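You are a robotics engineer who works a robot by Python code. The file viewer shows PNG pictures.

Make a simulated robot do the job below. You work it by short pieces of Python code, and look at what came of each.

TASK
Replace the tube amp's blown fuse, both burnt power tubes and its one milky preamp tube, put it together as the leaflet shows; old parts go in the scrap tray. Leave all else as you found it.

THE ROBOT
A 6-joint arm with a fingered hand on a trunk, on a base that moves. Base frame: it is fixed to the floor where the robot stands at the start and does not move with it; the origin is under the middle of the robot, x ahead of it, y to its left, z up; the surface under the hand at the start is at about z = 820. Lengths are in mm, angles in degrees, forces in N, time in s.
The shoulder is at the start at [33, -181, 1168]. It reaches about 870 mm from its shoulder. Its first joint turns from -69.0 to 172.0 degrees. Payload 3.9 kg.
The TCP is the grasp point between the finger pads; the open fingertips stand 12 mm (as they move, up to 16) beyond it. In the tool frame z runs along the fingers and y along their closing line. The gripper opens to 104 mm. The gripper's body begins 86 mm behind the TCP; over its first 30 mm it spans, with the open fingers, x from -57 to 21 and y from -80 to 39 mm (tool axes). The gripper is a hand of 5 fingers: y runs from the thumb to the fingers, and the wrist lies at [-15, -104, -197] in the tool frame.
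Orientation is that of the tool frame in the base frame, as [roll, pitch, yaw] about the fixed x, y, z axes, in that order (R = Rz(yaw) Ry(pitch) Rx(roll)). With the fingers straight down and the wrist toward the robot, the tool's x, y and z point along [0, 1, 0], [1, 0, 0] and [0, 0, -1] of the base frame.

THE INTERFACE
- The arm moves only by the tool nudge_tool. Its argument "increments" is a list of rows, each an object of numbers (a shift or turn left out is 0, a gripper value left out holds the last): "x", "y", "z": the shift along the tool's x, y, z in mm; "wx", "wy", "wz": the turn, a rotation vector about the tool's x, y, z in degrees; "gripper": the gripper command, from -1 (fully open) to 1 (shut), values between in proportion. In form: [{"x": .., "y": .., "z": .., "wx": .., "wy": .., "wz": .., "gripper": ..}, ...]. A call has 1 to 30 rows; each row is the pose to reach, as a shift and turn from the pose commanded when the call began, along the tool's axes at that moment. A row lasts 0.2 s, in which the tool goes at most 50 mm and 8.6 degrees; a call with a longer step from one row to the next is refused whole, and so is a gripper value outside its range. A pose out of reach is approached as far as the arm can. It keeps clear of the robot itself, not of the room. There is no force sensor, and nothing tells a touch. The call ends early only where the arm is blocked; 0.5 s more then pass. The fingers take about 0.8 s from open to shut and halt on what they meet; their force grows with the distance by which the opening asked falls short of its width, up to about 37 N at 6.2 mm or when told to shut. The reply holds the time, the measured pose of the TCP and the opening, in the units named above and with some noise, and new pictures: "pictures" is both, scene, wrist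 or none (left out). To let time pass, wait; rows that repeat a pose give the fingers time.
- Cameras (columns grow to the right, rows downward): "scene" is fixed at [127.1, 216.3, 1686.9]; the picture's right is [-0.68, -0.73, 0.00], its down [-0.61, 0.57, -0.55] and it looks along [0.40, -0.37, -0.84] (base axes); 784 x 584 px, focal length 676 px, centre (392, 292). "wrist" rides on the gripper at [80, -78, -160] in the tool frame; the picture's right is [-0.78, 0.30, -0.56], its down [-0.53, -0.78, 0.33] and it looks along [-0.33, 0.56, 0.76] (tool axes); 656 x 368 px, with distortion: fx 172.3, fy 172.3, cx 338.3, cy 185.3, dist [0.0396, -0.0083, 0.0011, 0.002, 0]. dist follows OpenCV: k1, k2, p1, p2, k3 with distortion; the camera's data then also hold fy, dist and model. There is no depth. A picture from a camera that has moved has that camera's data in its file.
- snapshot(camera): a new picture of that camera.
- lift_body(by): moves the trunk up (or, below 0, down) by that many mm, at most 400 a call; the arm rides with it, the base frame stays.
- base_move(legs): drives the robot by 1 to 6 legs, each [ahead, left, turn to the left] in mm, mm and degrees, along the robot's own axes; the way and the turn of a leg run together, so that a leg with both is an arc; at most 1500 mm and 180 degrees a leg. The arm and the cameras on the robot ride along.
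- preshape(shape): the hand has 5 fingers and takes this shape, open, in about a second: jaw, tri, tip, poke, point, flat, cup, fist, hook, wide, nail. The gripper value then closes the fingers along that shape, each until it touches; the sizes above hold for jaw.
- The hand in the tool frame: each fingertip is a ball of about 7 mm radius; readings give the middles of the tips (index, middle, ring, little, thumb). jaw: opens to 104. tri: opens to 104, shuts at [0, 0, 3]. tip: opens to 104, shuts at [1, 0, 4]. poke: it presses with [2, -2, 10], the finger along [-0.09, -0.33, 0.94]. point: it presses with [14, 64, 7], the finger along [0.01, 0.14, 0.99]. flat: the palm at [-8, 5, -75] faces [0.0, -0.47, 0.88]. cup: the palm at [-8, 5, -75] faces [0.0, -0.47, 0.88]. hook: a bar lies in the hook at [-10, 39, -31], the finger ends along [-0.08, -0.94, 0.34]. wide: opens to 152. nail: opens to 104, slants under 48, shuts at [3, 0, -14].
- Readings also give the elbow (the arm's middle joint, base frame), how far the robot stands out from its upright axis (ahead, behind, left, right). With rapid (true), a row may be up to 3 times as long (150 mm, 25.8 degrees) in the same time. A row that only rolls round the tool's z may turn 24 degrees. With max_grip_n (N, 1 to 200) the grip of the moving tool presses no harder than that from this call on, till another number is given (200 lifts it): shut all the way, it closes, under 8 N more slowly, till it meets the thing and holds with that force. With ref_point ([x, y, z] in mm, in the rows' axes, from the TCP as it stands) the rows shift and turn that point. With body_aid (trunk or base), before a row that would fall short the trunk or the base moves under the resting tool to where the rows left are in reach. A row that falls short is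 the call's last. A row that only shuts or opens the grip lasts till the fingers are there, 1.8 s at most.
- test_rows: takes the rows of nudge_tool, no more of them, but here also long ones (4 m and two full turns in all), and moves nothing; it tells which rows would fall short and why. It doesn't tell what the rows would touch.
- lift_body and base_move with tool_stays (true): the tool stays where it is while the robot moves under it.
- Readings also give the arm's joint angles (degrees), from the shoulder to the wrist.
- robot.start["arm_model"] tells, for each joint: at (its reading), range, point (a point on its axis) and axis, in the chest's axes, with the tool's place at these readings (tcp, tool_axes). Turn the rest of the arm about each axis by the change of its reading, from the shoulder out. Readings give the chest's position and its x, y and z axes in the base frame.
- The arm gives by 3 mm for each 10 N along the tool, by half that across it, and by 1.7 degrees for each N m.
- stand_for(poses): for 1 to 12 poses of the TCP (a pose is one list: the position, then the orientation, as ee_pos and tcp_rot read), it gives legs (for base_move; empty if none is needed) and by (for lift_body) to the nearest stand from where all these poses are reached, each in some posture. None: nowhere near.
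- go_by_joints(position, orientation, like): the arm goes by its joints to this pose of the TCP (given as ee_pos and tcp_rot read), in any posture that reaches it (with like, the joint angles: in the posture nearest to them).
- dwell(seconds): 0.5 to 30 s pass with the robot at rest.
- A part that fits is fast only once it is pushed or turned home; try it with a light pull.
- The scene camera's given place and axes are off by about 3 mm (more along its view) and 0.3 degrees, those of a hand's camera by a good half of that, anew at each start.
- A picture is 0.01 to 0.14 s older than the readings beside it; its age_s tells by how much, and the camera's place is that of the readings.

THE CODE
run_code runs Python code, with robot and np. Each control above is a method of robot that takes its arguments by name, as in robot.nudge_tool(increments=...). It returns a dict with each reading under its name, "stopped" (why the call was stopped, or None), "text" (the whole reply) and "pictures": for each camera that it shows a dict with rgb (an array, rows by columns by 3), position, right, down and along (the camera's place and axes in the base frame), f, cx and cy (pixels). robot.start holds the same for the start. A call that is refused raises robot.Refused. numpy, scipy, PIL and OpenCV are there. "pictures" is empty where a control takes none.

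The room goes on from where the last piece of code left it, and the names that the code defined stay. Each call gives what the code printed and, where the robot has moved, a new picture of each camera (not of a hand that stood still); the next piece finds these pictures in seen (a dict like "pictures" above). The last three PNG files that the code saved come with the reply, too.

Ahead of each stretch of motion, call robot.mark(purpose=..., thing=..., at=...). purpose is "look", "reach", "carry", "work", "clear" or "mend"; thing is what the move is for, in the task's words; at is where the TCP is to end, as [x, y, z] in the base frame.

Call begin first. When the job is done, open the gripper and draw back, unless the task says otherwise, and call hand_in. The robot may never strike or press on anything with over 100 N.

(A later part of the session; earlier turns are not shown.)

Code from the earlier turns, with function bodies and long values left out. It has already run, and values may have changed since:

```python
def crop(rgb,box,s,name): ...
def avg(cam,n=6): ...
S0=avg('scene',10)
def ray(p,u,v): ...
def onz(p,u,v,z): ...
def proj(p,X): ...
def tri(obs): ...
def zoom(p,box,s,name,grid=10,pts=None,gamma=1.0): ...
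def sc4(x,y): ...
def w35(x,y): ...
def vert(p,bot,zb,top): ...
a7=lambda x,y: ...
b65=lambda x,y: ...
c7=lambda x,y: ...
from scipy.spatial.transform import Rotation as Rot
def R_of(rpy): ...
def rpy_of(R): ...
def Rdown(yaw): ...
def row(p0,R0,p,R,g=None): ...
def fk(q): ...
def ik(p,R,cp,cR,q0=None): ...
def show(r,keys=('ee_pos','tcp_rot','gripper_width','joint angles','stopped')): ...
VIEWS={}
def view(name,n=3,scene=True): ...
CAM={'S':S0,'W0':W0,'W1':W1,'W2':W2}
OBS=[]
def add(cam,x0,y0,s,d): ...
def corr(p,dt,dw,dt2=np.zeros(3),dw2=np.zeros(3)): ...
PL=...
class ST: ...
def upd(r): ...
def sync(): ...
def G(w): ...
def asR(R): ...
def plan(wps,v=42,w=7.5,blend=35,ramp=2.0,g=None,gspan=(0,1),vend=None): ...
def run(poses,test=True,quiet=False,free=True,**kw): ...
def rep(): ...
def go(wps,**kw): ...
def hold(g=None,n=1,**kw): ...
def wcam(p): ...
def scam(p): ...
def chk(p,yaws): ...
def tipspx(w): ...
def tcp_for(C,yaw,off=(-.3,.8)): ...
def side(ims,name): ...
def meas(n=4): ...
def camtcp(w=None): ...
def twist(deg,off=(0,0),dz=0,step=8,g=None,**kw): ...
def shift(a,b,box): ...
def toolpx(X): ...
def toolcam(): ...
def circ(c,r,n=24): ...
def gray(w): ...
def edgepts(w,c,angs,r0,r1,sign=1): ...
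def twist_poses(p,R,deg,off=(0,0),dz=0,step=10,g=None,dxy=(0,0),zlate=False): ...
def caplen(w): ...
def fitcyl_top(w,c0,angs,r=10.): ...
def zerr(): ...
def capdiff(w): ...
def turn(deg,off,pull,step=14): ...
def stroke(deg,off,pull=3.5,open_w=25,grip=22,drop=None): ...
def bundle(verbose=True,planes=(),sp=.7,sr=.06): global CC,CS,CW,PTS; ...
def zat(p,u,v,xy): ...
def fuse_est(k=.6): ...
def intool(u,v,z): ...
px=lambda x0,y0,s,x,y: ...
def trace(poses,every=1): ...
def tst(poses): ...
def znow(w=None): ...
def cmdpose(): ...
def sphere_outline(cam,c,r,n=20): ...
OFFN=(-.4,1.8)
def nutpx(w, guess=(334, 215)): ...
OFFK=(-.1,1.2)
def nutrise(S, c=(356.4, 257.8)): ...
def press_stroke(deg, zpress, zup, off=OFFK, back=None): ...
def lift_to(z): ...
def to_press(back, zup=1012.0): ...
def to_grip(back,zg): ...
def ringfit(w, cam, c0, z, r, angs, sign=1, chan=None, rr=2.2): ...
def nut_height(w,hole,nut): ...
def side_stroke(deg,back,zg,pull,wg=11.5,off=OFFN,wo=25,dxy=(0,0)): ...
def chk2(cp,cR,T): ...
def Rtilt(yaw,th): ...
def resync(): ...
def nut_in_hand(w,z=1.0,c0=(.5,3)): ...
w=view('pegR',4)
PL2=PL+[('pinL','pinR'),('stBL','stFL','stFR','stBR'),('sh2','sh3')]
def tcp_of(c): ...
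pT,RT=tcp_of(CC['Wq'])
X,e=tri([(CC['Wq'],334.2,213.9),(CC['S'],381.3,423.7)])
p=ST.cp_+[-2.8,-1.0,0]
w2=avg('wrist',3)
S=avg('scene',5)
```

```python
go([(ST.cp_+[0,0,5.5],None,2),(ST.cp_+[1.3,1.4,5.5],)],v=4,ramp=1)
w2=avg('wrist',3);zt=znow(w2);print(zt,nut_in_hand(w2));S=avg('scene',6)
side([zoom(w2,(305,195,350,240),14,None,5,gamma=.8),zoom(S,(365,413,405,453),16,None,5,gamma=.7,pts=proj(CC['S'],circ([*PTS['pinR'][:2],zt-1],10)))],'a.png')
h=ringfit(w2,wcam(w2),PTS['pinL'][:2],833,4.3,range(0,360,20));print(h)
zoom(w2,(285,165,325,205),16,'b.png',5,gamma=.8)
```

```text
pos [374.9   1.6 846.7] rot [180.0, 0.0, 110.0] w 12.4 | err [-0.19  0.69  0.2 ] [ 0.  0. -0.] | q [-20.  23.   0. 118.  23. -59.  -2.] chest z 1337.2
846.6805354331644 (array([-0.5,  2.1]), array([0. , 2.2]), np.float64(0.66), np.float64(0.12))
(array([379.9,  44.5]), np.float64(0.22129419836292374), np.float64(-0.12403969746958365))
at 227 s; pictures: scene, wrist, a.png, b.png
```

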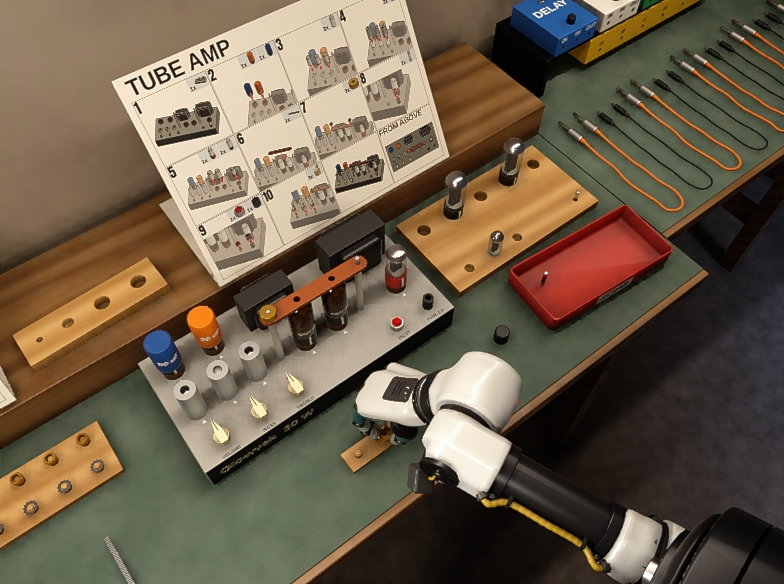

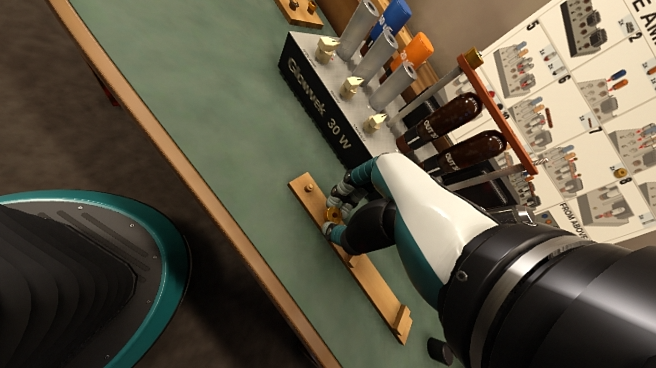

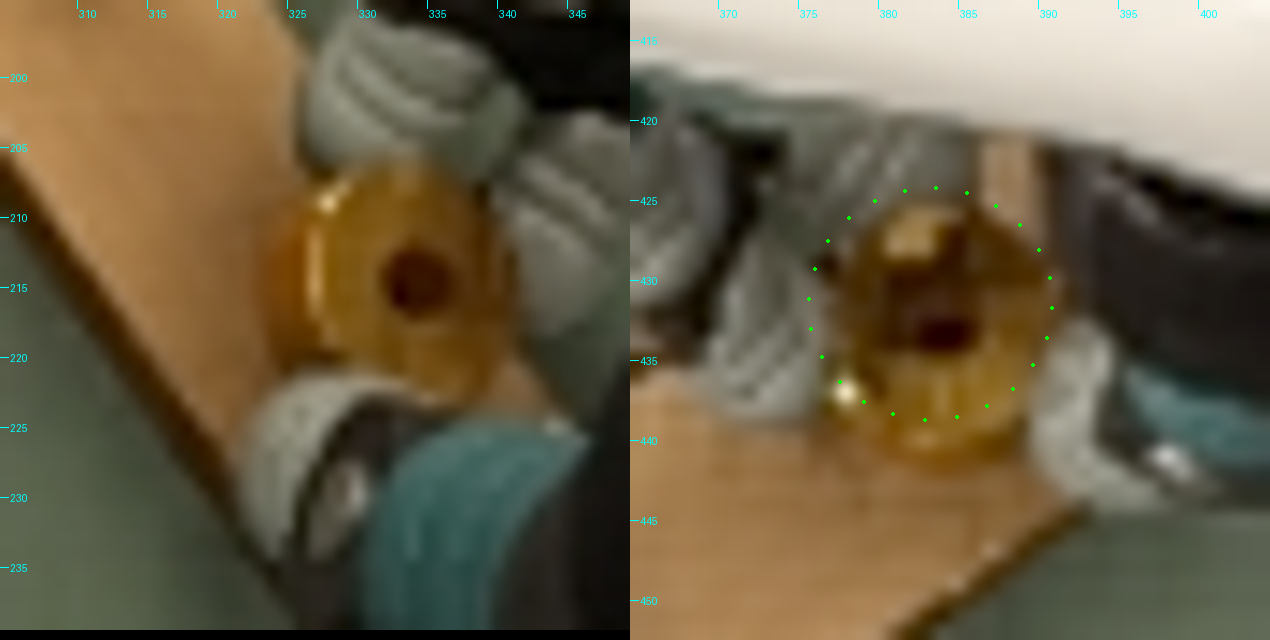

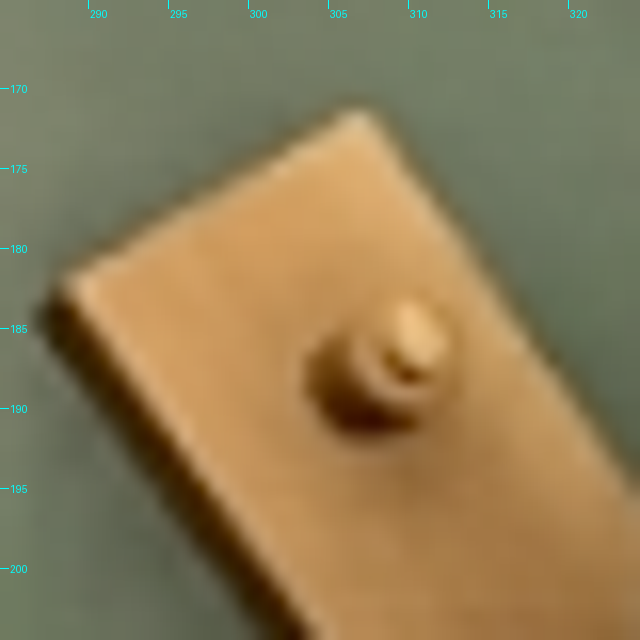

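```python
a=intool(310.7,185.6,zt-837.4);pr=a+ST.R.T@(PTS['pinR']-PTS['pinL']);d=ST.R@np.r_[pr[:2]-[0,2.3],0];print(pr,d)
d=(d[:2]+[1.2,-.3])/2
go([(ST.cp_+[d[0],d[1],0],None,.5),(ST.cp_+[d[0],d[1],-6.5],)],v=3,ramp=1)
w2=avg('wrist',3);zt=znow(w2);print(zt,nut_in_hand(w2));S=avg('scene',6)
side([zoom(w2,(305,195,350,240),14,None,5,gamma=.8),zoom(S,(365,413,405,453),16,None,5,gamma=.7,pts=proj(CC['S'],circ([*PTS['pinR'][:2],841],10)))],'a.png')
```

```text
[-0.3  4.6  9.2] [2.2 0.5 0. ]
pos [377.6   1.7 842.5] rot [179.9, 0.1, 110.0] w 13.9 | err [0.79 0.7  2.5 ] [-0.06 -0.13  0.  ] | q [-20.  23.   0. 117.  23. -58.  -3.] chest z 1337.3
842.4757026454585 (array([-1. ,  3.1]), array([-1. ,  3.6]), np.float64(0.28), np.float64(0.24))
at 228 s; pictures: scene, wrist, a.png
```

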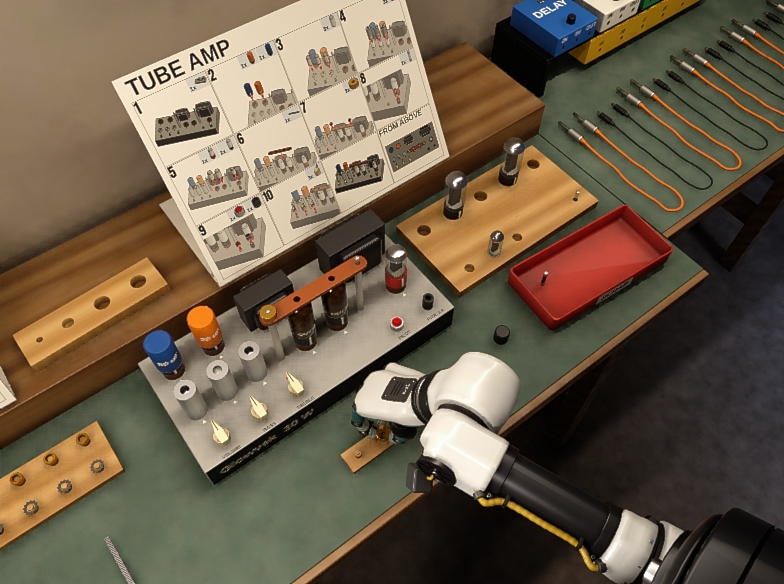

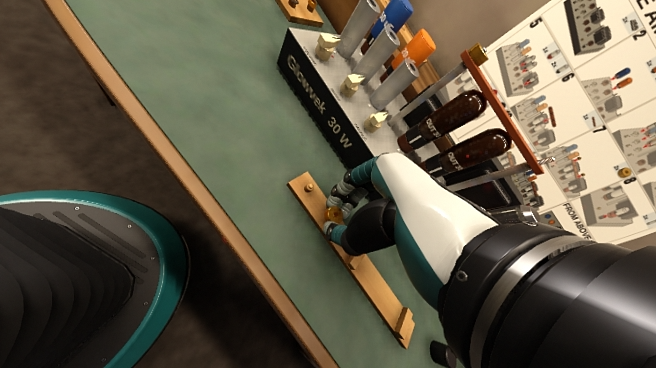

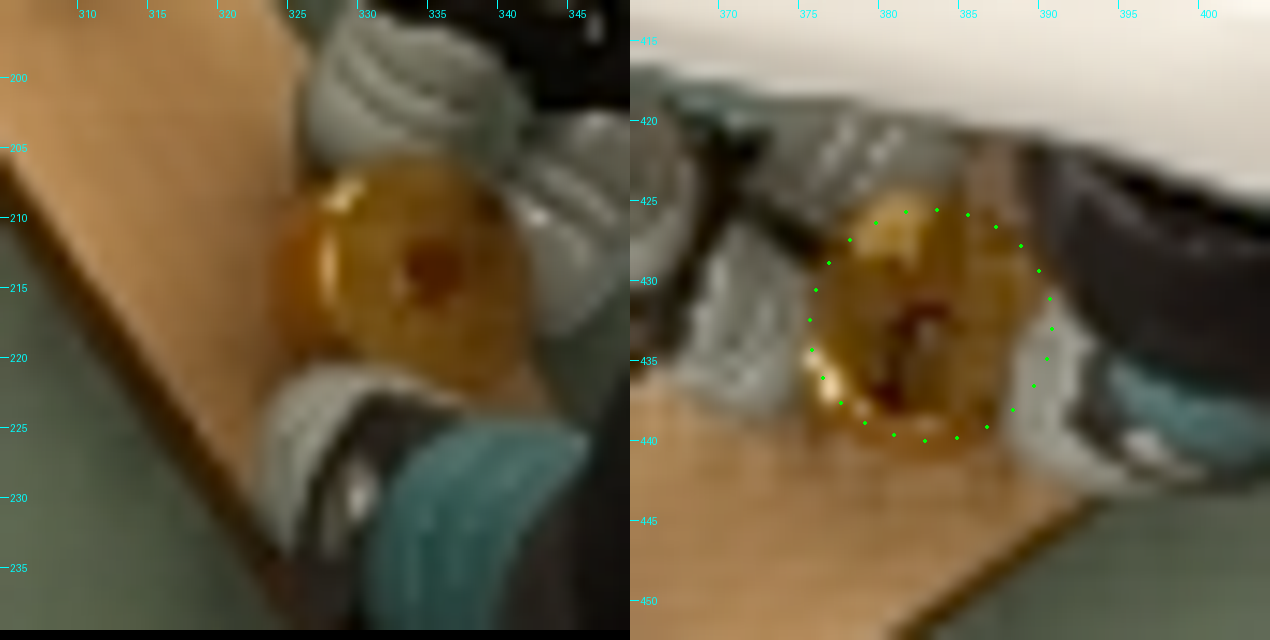

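```python
robot.mark(purpose='clear',thing='right thumb nut of the tube clamp',at=[400,10,900])
run([(ST.cp_+[0,0,1.5],ST.cR_,G(17)),(ST.cp_+[0,0,2.5],ST.cR_,G(27))],test=False)
w2=avg('wrist',3);zt=znow(w2);S=avg('scene',6)
side([zoom(w2,(305,195,350,240),14,None,5,gamma=.8),zoom(S,(365,413,405,453),16,None,5,gamma=.7,pts=proj(CC['S'],circ([*PTS['pinR'][:2],842],10)))],'a.png')
```

```text
pos [377.2   2.2 842.6] rot [180.0, 0.0, 110.0] w 27.8 | err [0.39 1.2  0.1 ] [ 0.  0. -0.] | q [-20.  23.   0. 117.  23. -59.  -3.] chest z 1337.2
at 229 s; pictures: scene, wrist, a.png
```

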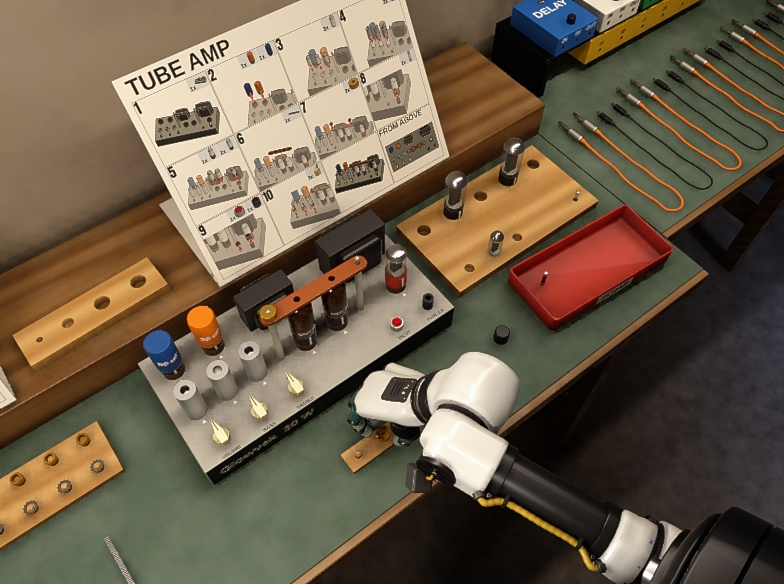

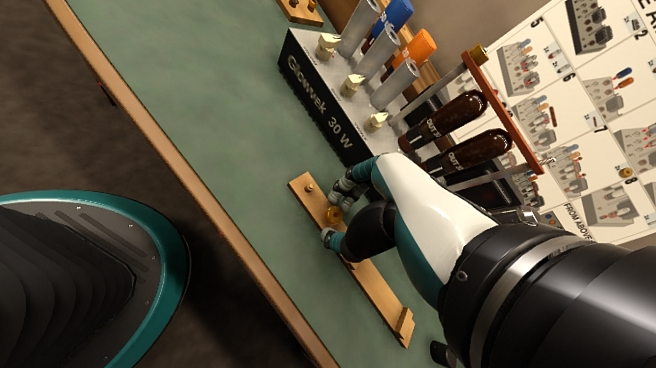

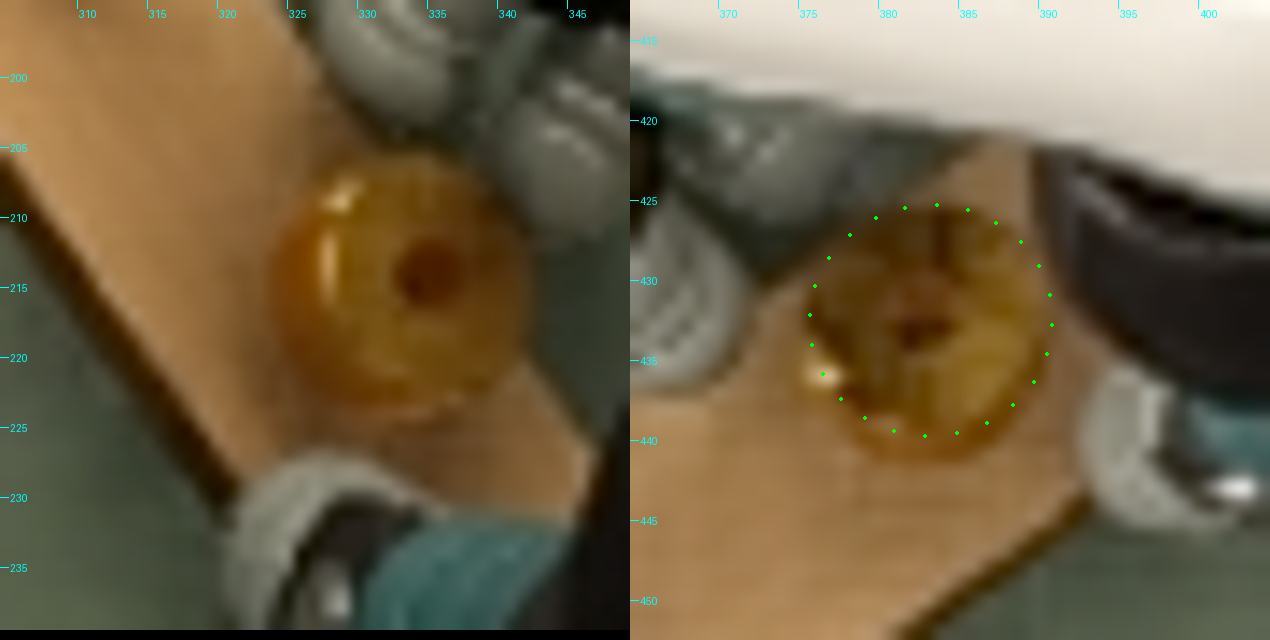

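```python
PEGR_POSE=(ST.cp_.copy(),ST.cR_.copy());WpegR=w2
NL=PTS['nutL'][:2].copy();NR=PTS['nutR'][:2].copy()
robot.mark(purpose='reach',thing='left thumb nut of the tube clamp',at=[542,39,1003])
c=tcp_for([*NL,1013],44,OFFK)
ps=plan([(ST.cp_+[0,0,60],110),([470,25,1030],75),(np.r_[c[:2],1030],46,12),(c,44)],g=G(9),gspan=(.3,.8))
ps2=ps+twist_poses(c-[0,0,12],Rdown(44),132,OFFK,step=14)
print(len(ps),tst(ps2));run(ps);print(ST.r['fingertips'])
Wa=avg('wrist',3);zt=znow(Wa);print(zt)
zoom(Wa,(305,190,360,245),13,'a.png',5,gamma=.8,pts=toolpx(circ([-.1,1.2,zt-991.8],10)))
```

```text
13 ['every row is in reach']
pos [ 541.    41.8 1011.5] rot [179.8, 0.1, 44.3] w 8.6 | err [-0.35  1.81 -1.5 ] [-0.21 -0.07  0.3 ] | q [ 26.  -7.   0.  96. -36. -95.  43.] chest z 1337.7
[[10.1, 10.4, 3.8], [-9.5, 10.8, 4.2], [-24.5, -6.1, -54.8], [-37.6, -8.0, -61.5], [0.1, -12.9, 2.6]]
1012.115495599935
at 233 s; pictures: scene, wrist, a.png
```

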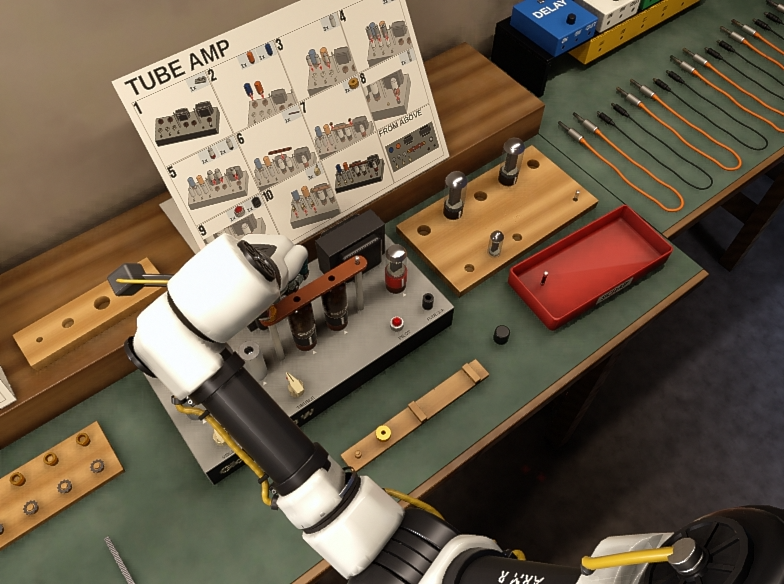

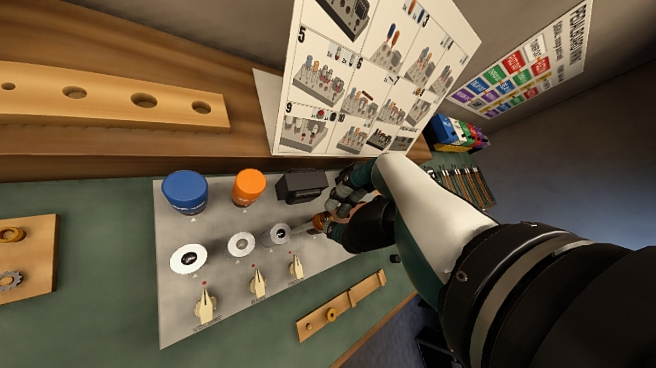

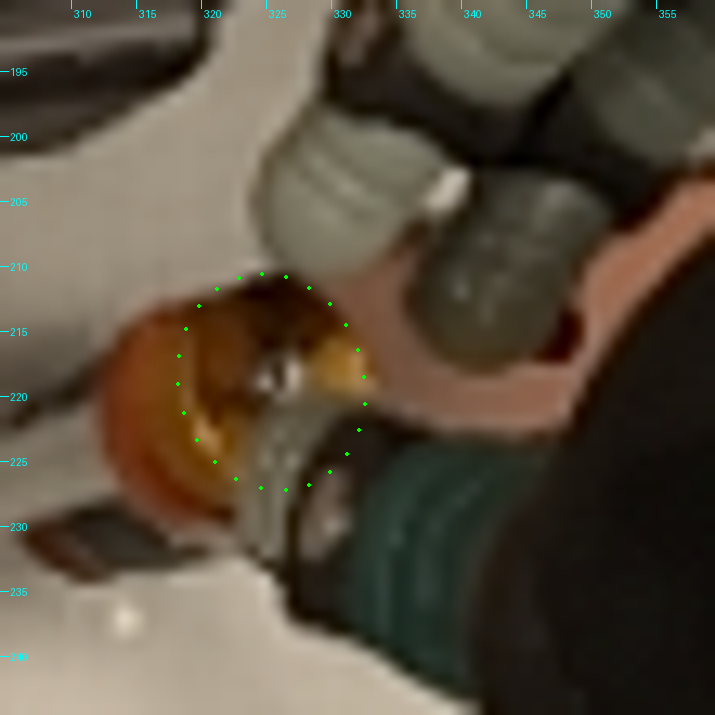

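```python
robot.mark(purpose='work',thing='left thumb nut of the tube clamp',at=[542,39,1003])
def press_cycle(deg,zpress,zup,back,off=OFFK):
    ps=twist_poses(ST.cp_,ST.cR_,back,off,step=20) if back else []
    p,R=(ps[-1][0],ps[-1][1]) if ps else (ST.cp_,ST.cR_)
    ps+=[(np.r_[p[:2],(p[2]+zpress)/2],R,None),(np.r_[p[:2],zpress],R,None)]
    ps+=twist_poses(ps[-1][0],R,deg,off,step=14)
    run(ps,quiet=True);z=znow();e=(ST.p-ST.cp_)[:2];ye=Rot.from_matrix(ST.R@ST.cR_.T).as_rotvec(degrees=True)[2]
    print('contact z',round(z,1),'cmd',zpress,'xy err',e,'yaw err',round(ye,2))
    lift_to(zup)
    return z,np.linalg.norm(e)
for i in range(3):
    z,e=press_cycle(132,998.8+.5*i,1012,0 if i==0 else -132)
    if e>4: break
Sx=avg('scene',8);c=CC['S']
side([zoom(S0,(252,298,282,328),20,None,5,gamma=.6,pts=proj(c,circ([*NL,991.7],10))),zoom(Sx,(252,298,282,328),20,None,5,gamma=.6,pts=proj(c,circ([*NL,991.7],10)))],'a.png')
```

```text
contact z 1004.6 cmd 998.8 xy err [ 2.3 -0.6] yaw err -0.1
contact z 1003.5 cmd 999.3 xy err [2.  1.7] yaw err -0.3
contact z 1002.8 cmd 999.8 xy err [1.6 1.4] yaw err -0.2
at 248 s; pictures: scene, wrist, a.png
```

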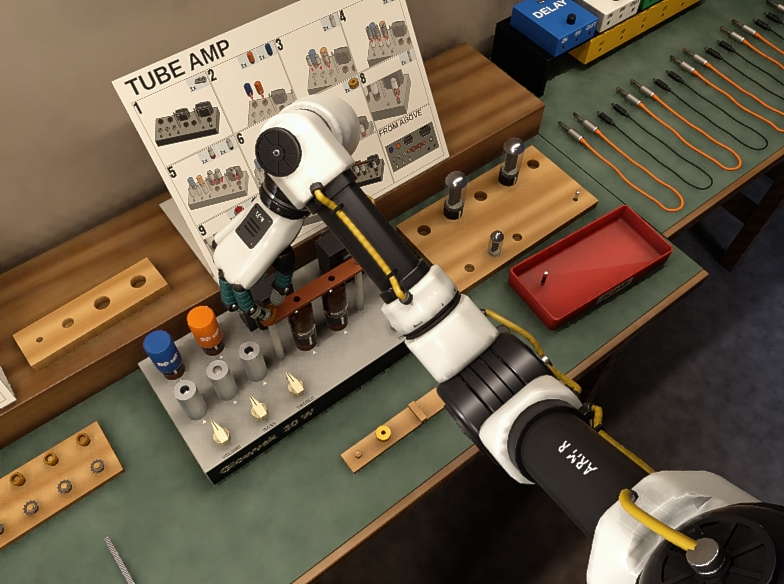

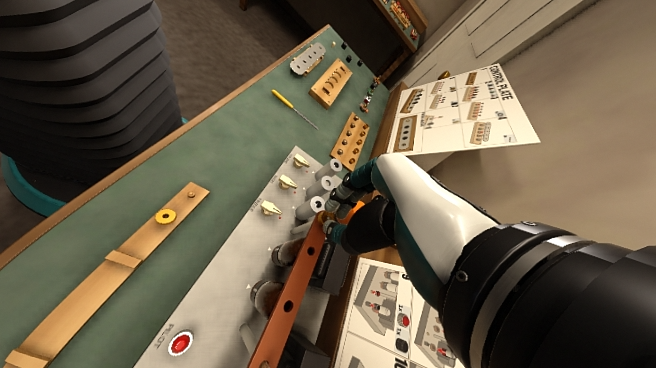

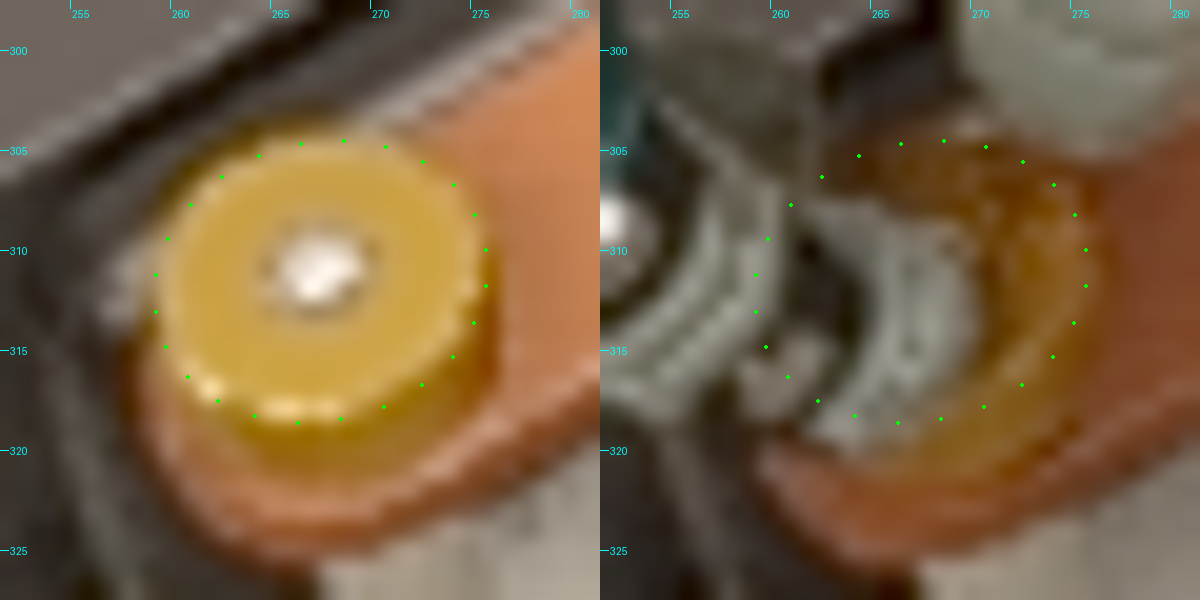

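```python
for i in range(3,7):
    z,e=press_cycle(132,998.8+.37*i,1013,-132)
    if e>4: break
Sx=avg('scene',8);c=CC['S']
side([zoom(S0,(252,298,282,328),20,None,5,gamma=.6,pts=proj(c,circ([*NL,991.7],10))),zoom(Sx,(252,298,282,328),20,None,5,gamma=.6,pts=proj(c,circ([*NL,991.7],10)))],'a.png')
```

```text
contact z 1002.7 cmd 999.91 xy err [1.4 0.5] yaw err -0.2
contact z 1002.4 cmd 1000.28 xy err [1.8 1.5] yaw err -0.2
contact z 1002.9 cmd 1000.65 xy err [1.3 1.4] yaw err -0.2
contact z 1003.7 cmd 1001.02 xy err [0.2 0.3] yaw err -0.2
at 271 s; pictures: scene, wrist, a.png
```

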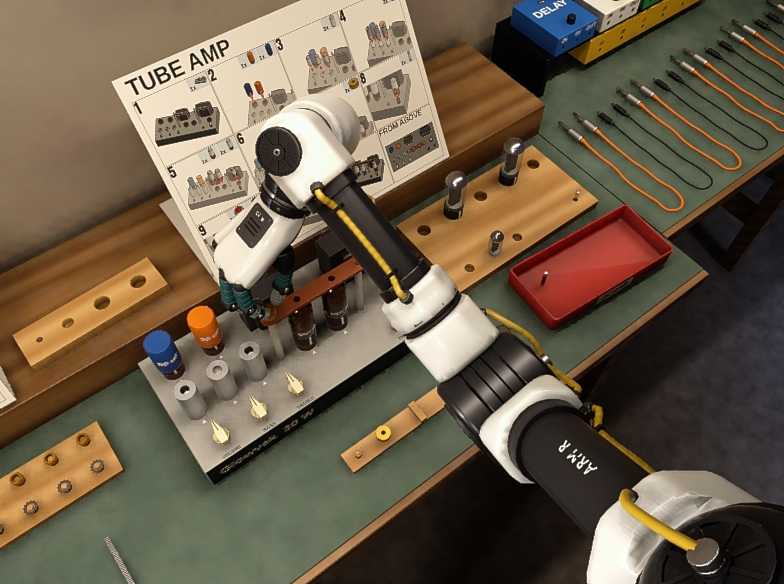

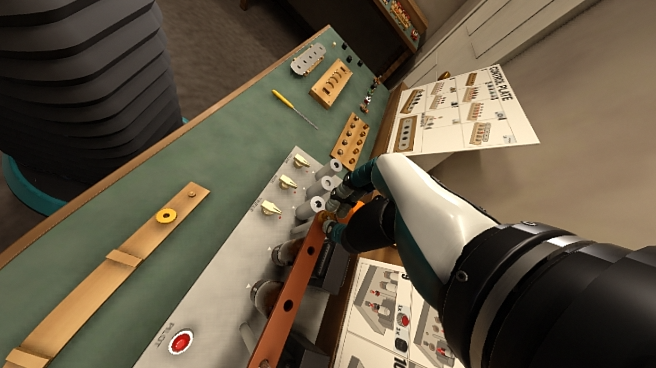

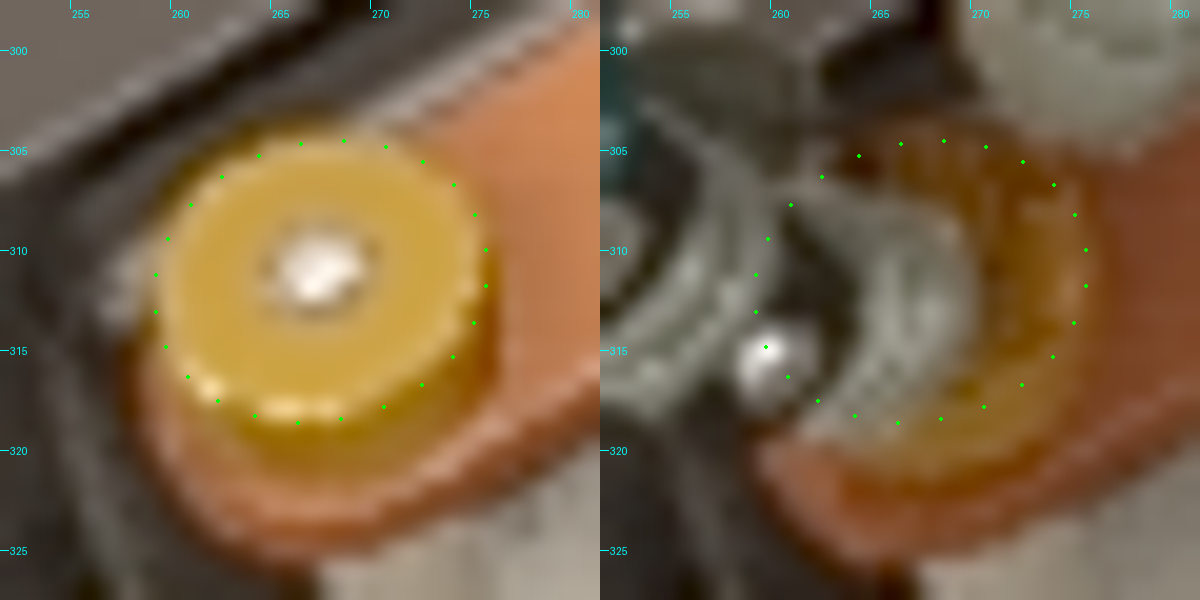

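```python
for i in range(7,11):
    z,e=press_cycle(132,998.3+.37*i,1014,-132)
    if e>4: break
to_grip(-92,996.8)
Wa=avg('wrist',3);zt=znow(Wa);print(zt,nut_in_hand(Wa,zt-995.8,(0,2)))
zoom(Wa,(305,190,360,245),13,'a.png',5,gamma=.8,pts=toolpx(circ([-.1,2,zt-995.8],10)))
```

```text
contact z 1003.4 cmd 1000.89 xy err [1.1 1.1] yaw err -0.1
contact z 1003.6 cmd 1001.26 xy err [3.2 1.3] yaw err 0.0
contact z 1004.3 cmd 1001.63 xy err [1.2 0.4] yaw err -0.4
contact z 1004.8 cmd 1002.0 xy err [0.8 1.9] yaw err -0.1
pos [539.7  37.9 997.1] rot [180.0, 0.1, 84.0] w 26.8 | err [-1.23 -1.39  0.3 ] [-0.1   0.01  0.  ] | q [ 19.   4.   0. 107.  -4. -89.  12.] chest z 1338.1
997.5732267230885 (array([0.7, 1.3]), array([0.4, 2.1]), np.float64(0.36), np.float64(0.19))
at 296 s; pictures: scene, wrist, a.png
```

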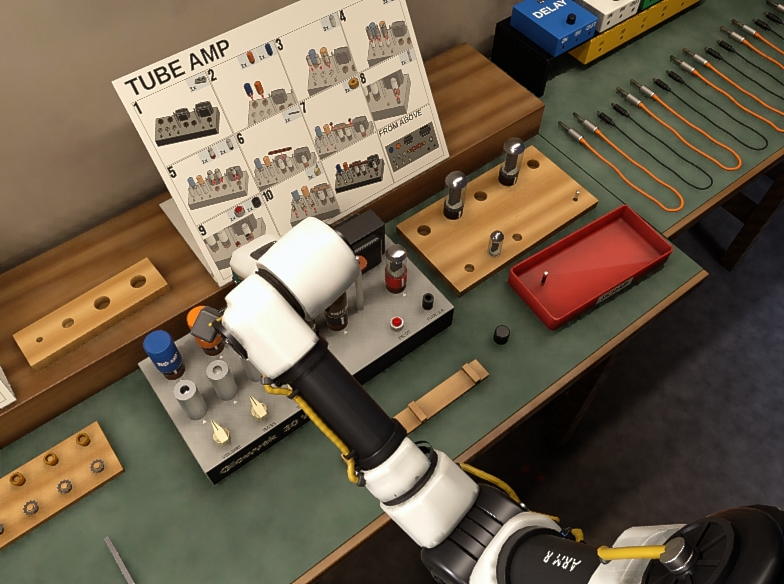

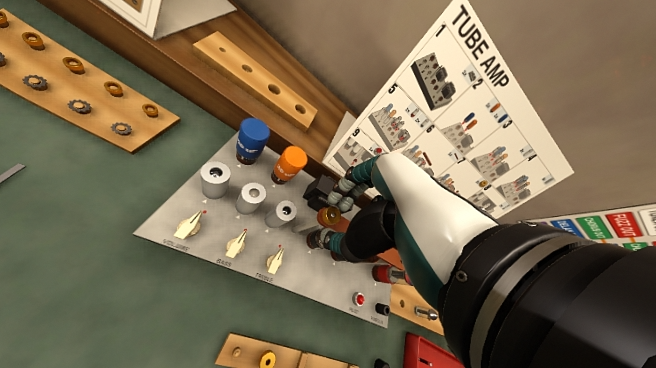

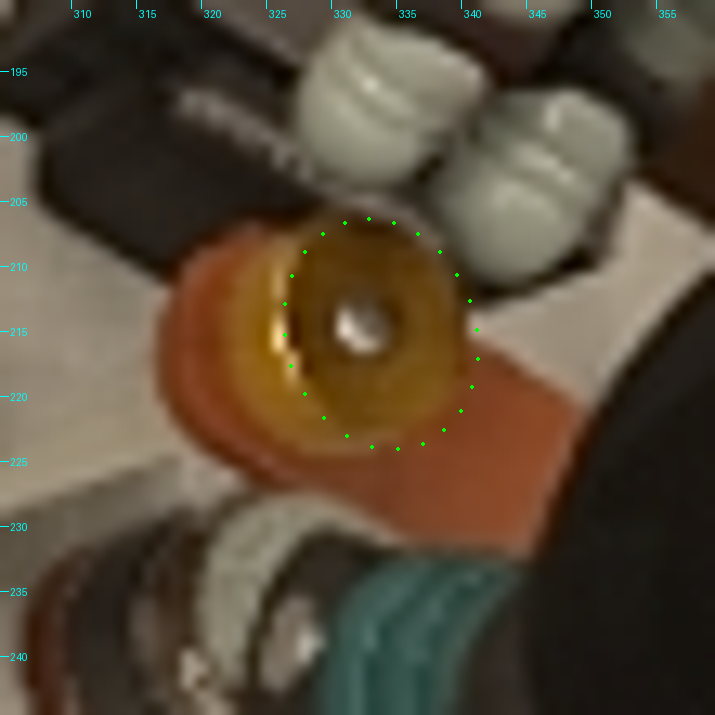

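```python
d=ST.cR_@np.array([.9,.3,.5])
run([(ST.cp_+d,ST.cR_,G(20)),(ST.cp_+d,ST.cR_,G(11.5))]);print(ST.r['fingertips'])
Wb=avg('wrist',3);zb=znow(Wb);print(zb)
turn(42,OFFN,4.0,step=10);print(ST.r['fingertips'])
Wc3=avg('wrist',4);print('zerr',zerr())
Sx=avg('scene',8)
side([zoom(x,(315,195,355,235),12,None,5,gamma=.6) for x in (Wb,Wc3)]+[zoom(Sx,(252,296,282,326),16,None,5,gamma=.6,pts=proj(CC['S'],circ([*NL,991.7],10)))],'a.png')
```

```text
pos [539.8  39.8 995.5] rot [180.0, 0.1, 84.0] w 16.9 | err [-1.52 -0.35 -0.8 ] [-0.1   0.01  0.  ] | q [ 19.   4.   0. 106.  -4. -89.  12.] chest z 1338.1
[[8.7, 15.6, 3.0], [-8.4, 13.6, 2.6], [-25.2, -7.2, -58.4], [-36.6, -8.1, -64.2], [0.0, -12.6, 2.0]]
995.2209761990795
pos [541.6  37.7 998. ] rot [179.9, -0.3, 125.9] w 14.8 | err [ 0.22 -1.13 -2.3 ] [ 0.3  0.1 -0.1] | q [ 21.  20.   0. 105.  36. -90. -18.] chest z 1337.1
[[8.4, 13.7, 3.1], [-8.8, 13.4, 4.2], [-25.2, -3.8, -65.7], [-37.4, -5.0, -71.0], [0.0, -12.6, 2.0]]
zerr -2.1205555438174315
at 299 s; pictures: scene, wrist, a.png
```

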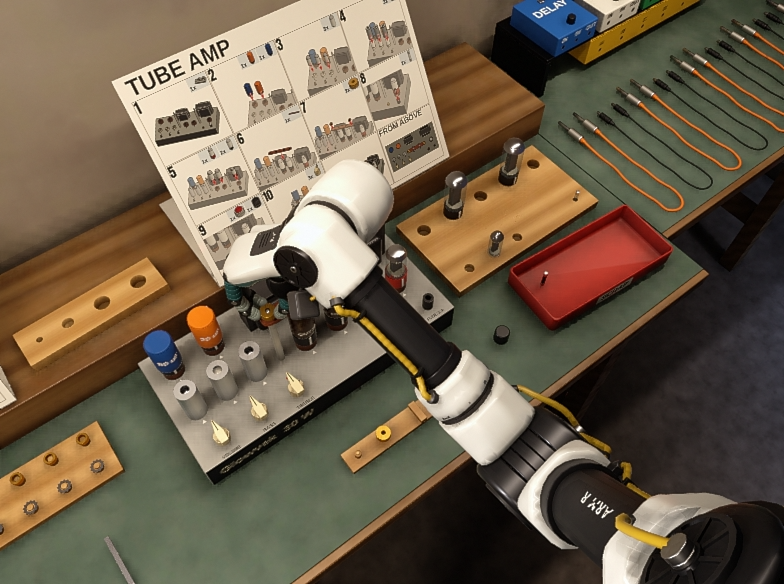

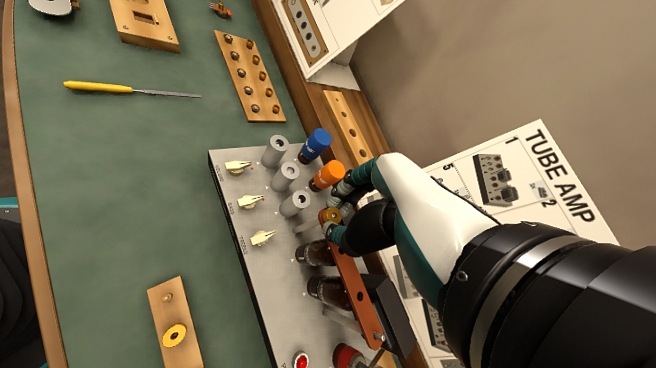

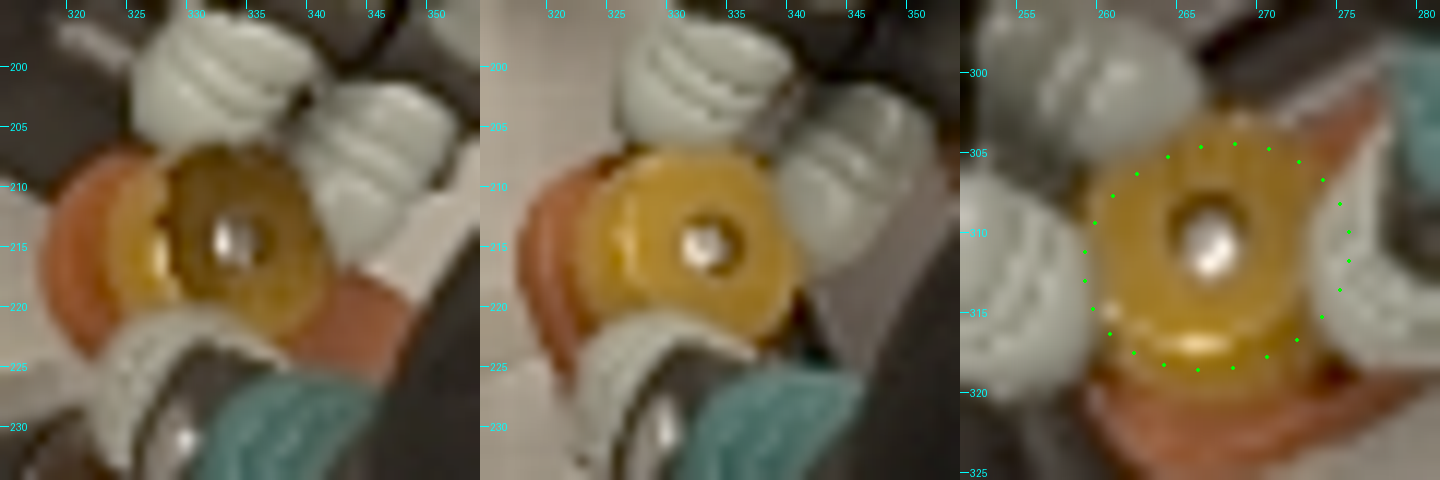

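```python
to_press(-82,1014.)
press_cycle(132,1001.3,1014,0)
to_grip(-92,996.3)
hold(g=G(11.5));print(ST.r['fingertips'])
Wb=avg('wrist',3);zb=znow(Wb);print(zb)
turn(42,OFFN,4.0,step=10);print(ST.r['fingertips'])
Wc3=avg('wrist',4);print('zerr',zerr())
Sx=avg('scene',8)
side([zoom(x,(315,195,355,235),12,None,5,gamma=.6) for x in (Wb,Wc3)]+[zoom(Sx,(252,296,282,326),16,None,5,gamma=.6,pts=proj(CC['S'],circ([*NL,991.7],10)))],'a.png')
```

```text
contact z 1005.8 cmd 1001.3 xy err [ 1.  -0.2] yaw err -0.2
pos [541.4  39.3 996.2] rot [179.7, 0.0, 84.0] w 27.7 | err [ 0.17 -0.38 -0.1 ] [-0.03 -0.3   0.  ] | q [ 19.   4.   0. 106.  -4. -89.  12.] chest z 1337.5
pos [541.3  39.1 996.2] rot [179.6, 0.0, 84.0] w 15.3 | err [ 0.07 -0.58 -0.1 ] [-0.04 -0.4   0.  ] | q [ 19.   4.   0. 106.  -4. -89.  12.] chest z 1337.5
[[9.9, 13.8, 3.5], [-8.5, 11.3, 2.1], [-25.4, -6.9, -61.0], [-35.3, -8.0, -67.1], [2.1, -13.4, 1.7]]
996.4520135677876
pos [541.9  39.5 998.1] rot [179.9, -0.2, 126.2] w 14.0 | err [ 0.62  1.14 -2.2 ] [0.22 0.04 0.2 ] | q [ 21.  20.   0. 106.  36. -90. -18.] chest z 1338.5
[[9.9, 13.8, 3.5], [-8.5, 11.3, 2.1], [-25.3, -5.0, -65.8], [-36.6, -5.2, -70.6], [1.2, -13.4, 2.2]]
zerr -1.9596733215557833
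at 311 s; pictures: scene, wrist, a.png
```

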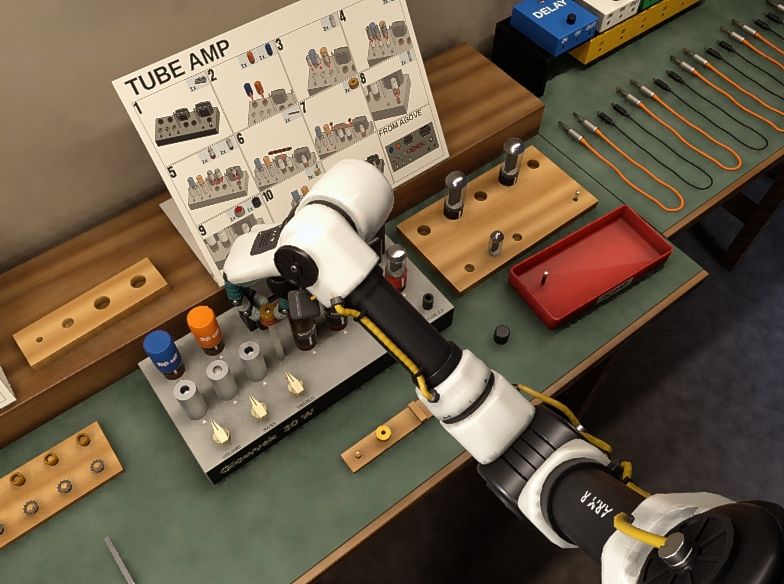

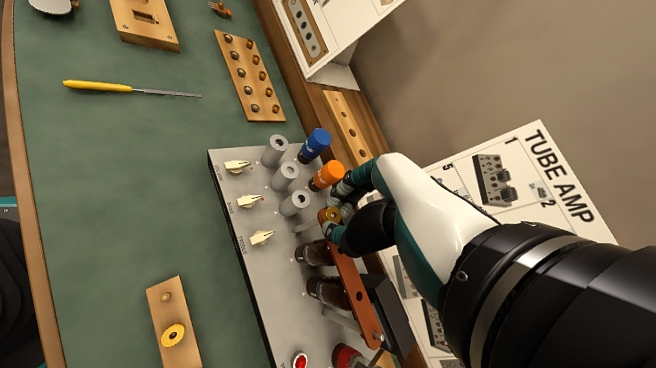

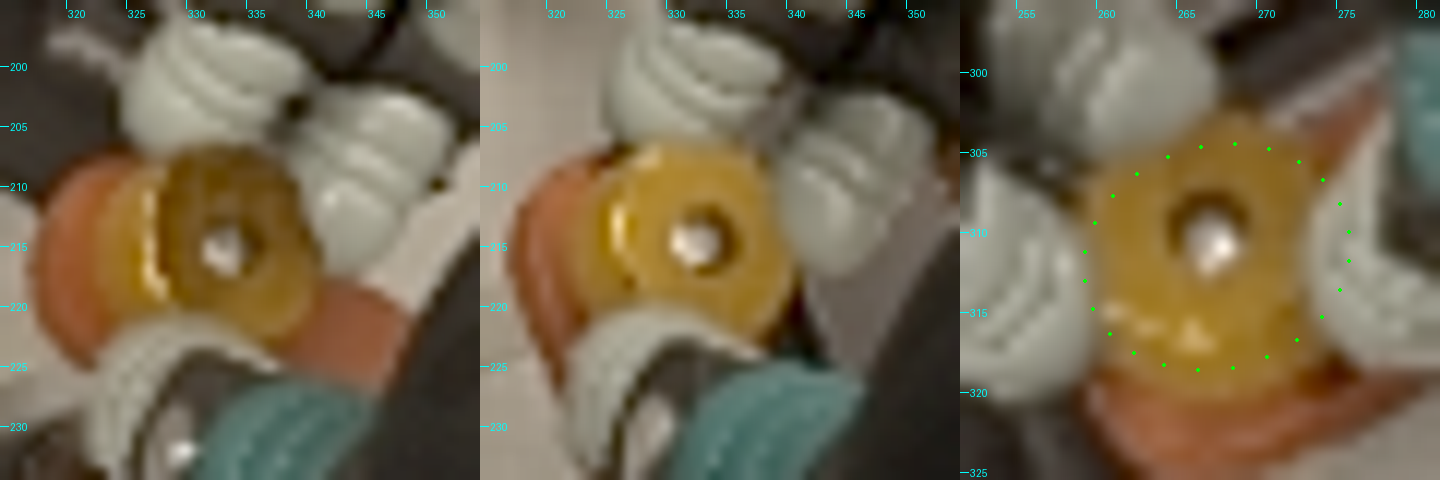

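```python
run(twist_poses(ST.cp_,ST.cR_,46,OFFN,step=10));print(ST.r['fingertips'])
Wc3=avg('wrist',4);print('zerr',zerr())
Sx=avg('scene',8)
side([zoom(x,(315,195,355,235),12,None,5,gamma=.6) for x in (Wc3,)]+[zoom(Sx,(252,296,282,326),16,None,5,gamma=.6,pts=proj(CC['S'],circ([*NL,991.7],10)))],'a.png')
print(proj(CC['S'],[[*NL,991.7],[*NL,995.7]]))
```

```text
pos [542.2  38.  998.4] rot [179.9, -0.2, 171.9] w 13.3 | err [-0.13  0.63 -1.9 ] [ 0.13  0.18 -0.1 ] | q [  34.   22.    0.   86.   59. -106.  -61.] chest z 1338.5
[[9.9, 13.8, 3.5], [-8.5, 11.3, 2.1], [-25.3, -5.0, -65.8], [-36.6, -5.2, -70.6], [-0.2, -15.1, 2.4]]
zerr -1.439770172974704
[[267.6 311.5]
 [267.  309.8]]
at 313 s; pictures: scene, wrist, a.png
```

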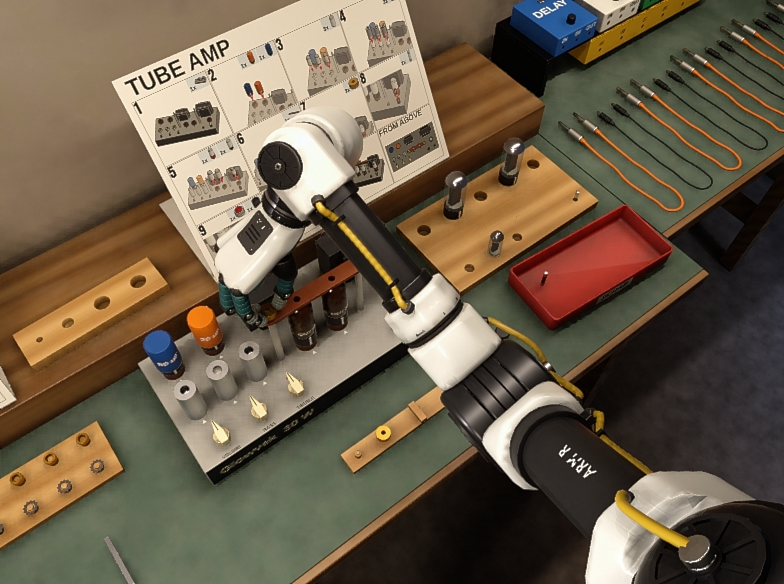

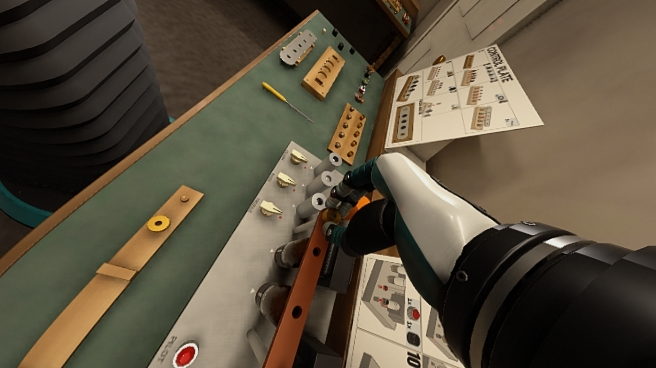

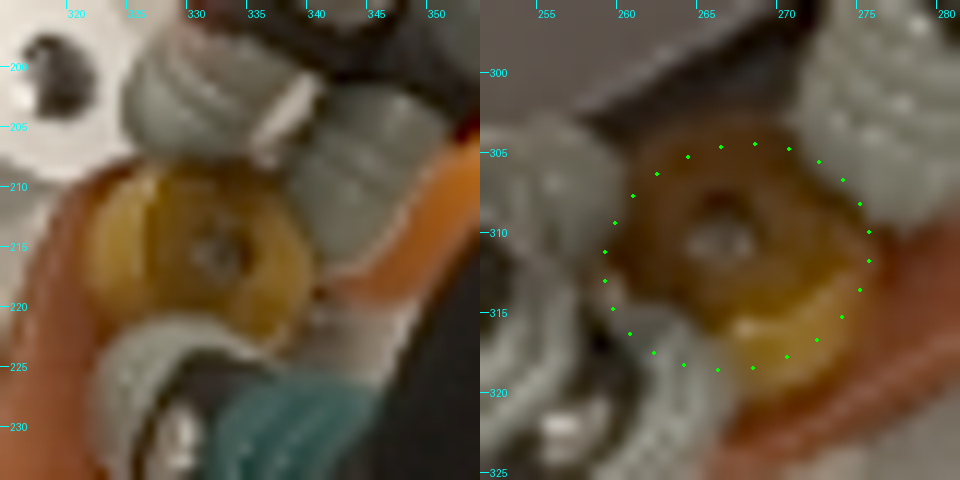

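```python
p=ST.cp_+[0,0,-1.3]
tw=twist_poses(p,ST.cR_,-88,OFFN,step=20)
ps=[(p,ST.cR_,None),(p,ST.cR_,G(26))]+tw+[(np.r_[tw[-1][0][:2],996.5],tw[-1][1],None)]
run(ps,quiet=True)
hold(g=G(11.5))
turn(88,OFFN,4.0,step=11);print(ST.r['fingertips'])
Wc3=avg('wrist',4);print('zerr',zerr())
Sx=avg('scene',8)
side([zoom(x,(315,195,355,235),12,None,5,gamma=.6) for x in (Wc3,)]+[zoom(Sx,(252,296,282,326),16,None,5,gamma=.6,pts=proj(CC['S'],circ([*NL,991.7],10)))],'a.png')
```

```text
pos [540.9  39.6 994.8] rot [-179.8, -0.2, 83.9] w 13.3 | err [-0.33 -0.08 -1.7 ] [ 0.22  0.18 -0.1 ] | q [ 19.   4.   0. 106.  -4. -89.  12.] chest z 1338.4
pos [ 542.7   37.8 1000.2] rot [180.0, 0.0, 172.1] w 13.0 | err [ 0.37  0.43 -0.3 ] [ 0.  -0.   0.1] | q [  34.   23.    0.   86.   59. -106.  -61.] chest z 1337.2
[[9.5, 14.5, 4.2], [-9.0, 13.1, 2.7], [-26.0, -4.1, -65.3], [-37.3, -5.7, -70.3], [-1.5, -13.8, 2.4]]
zerr 0.24276737652076008
at 319 s; pictures: scene, wrist, a.png
```

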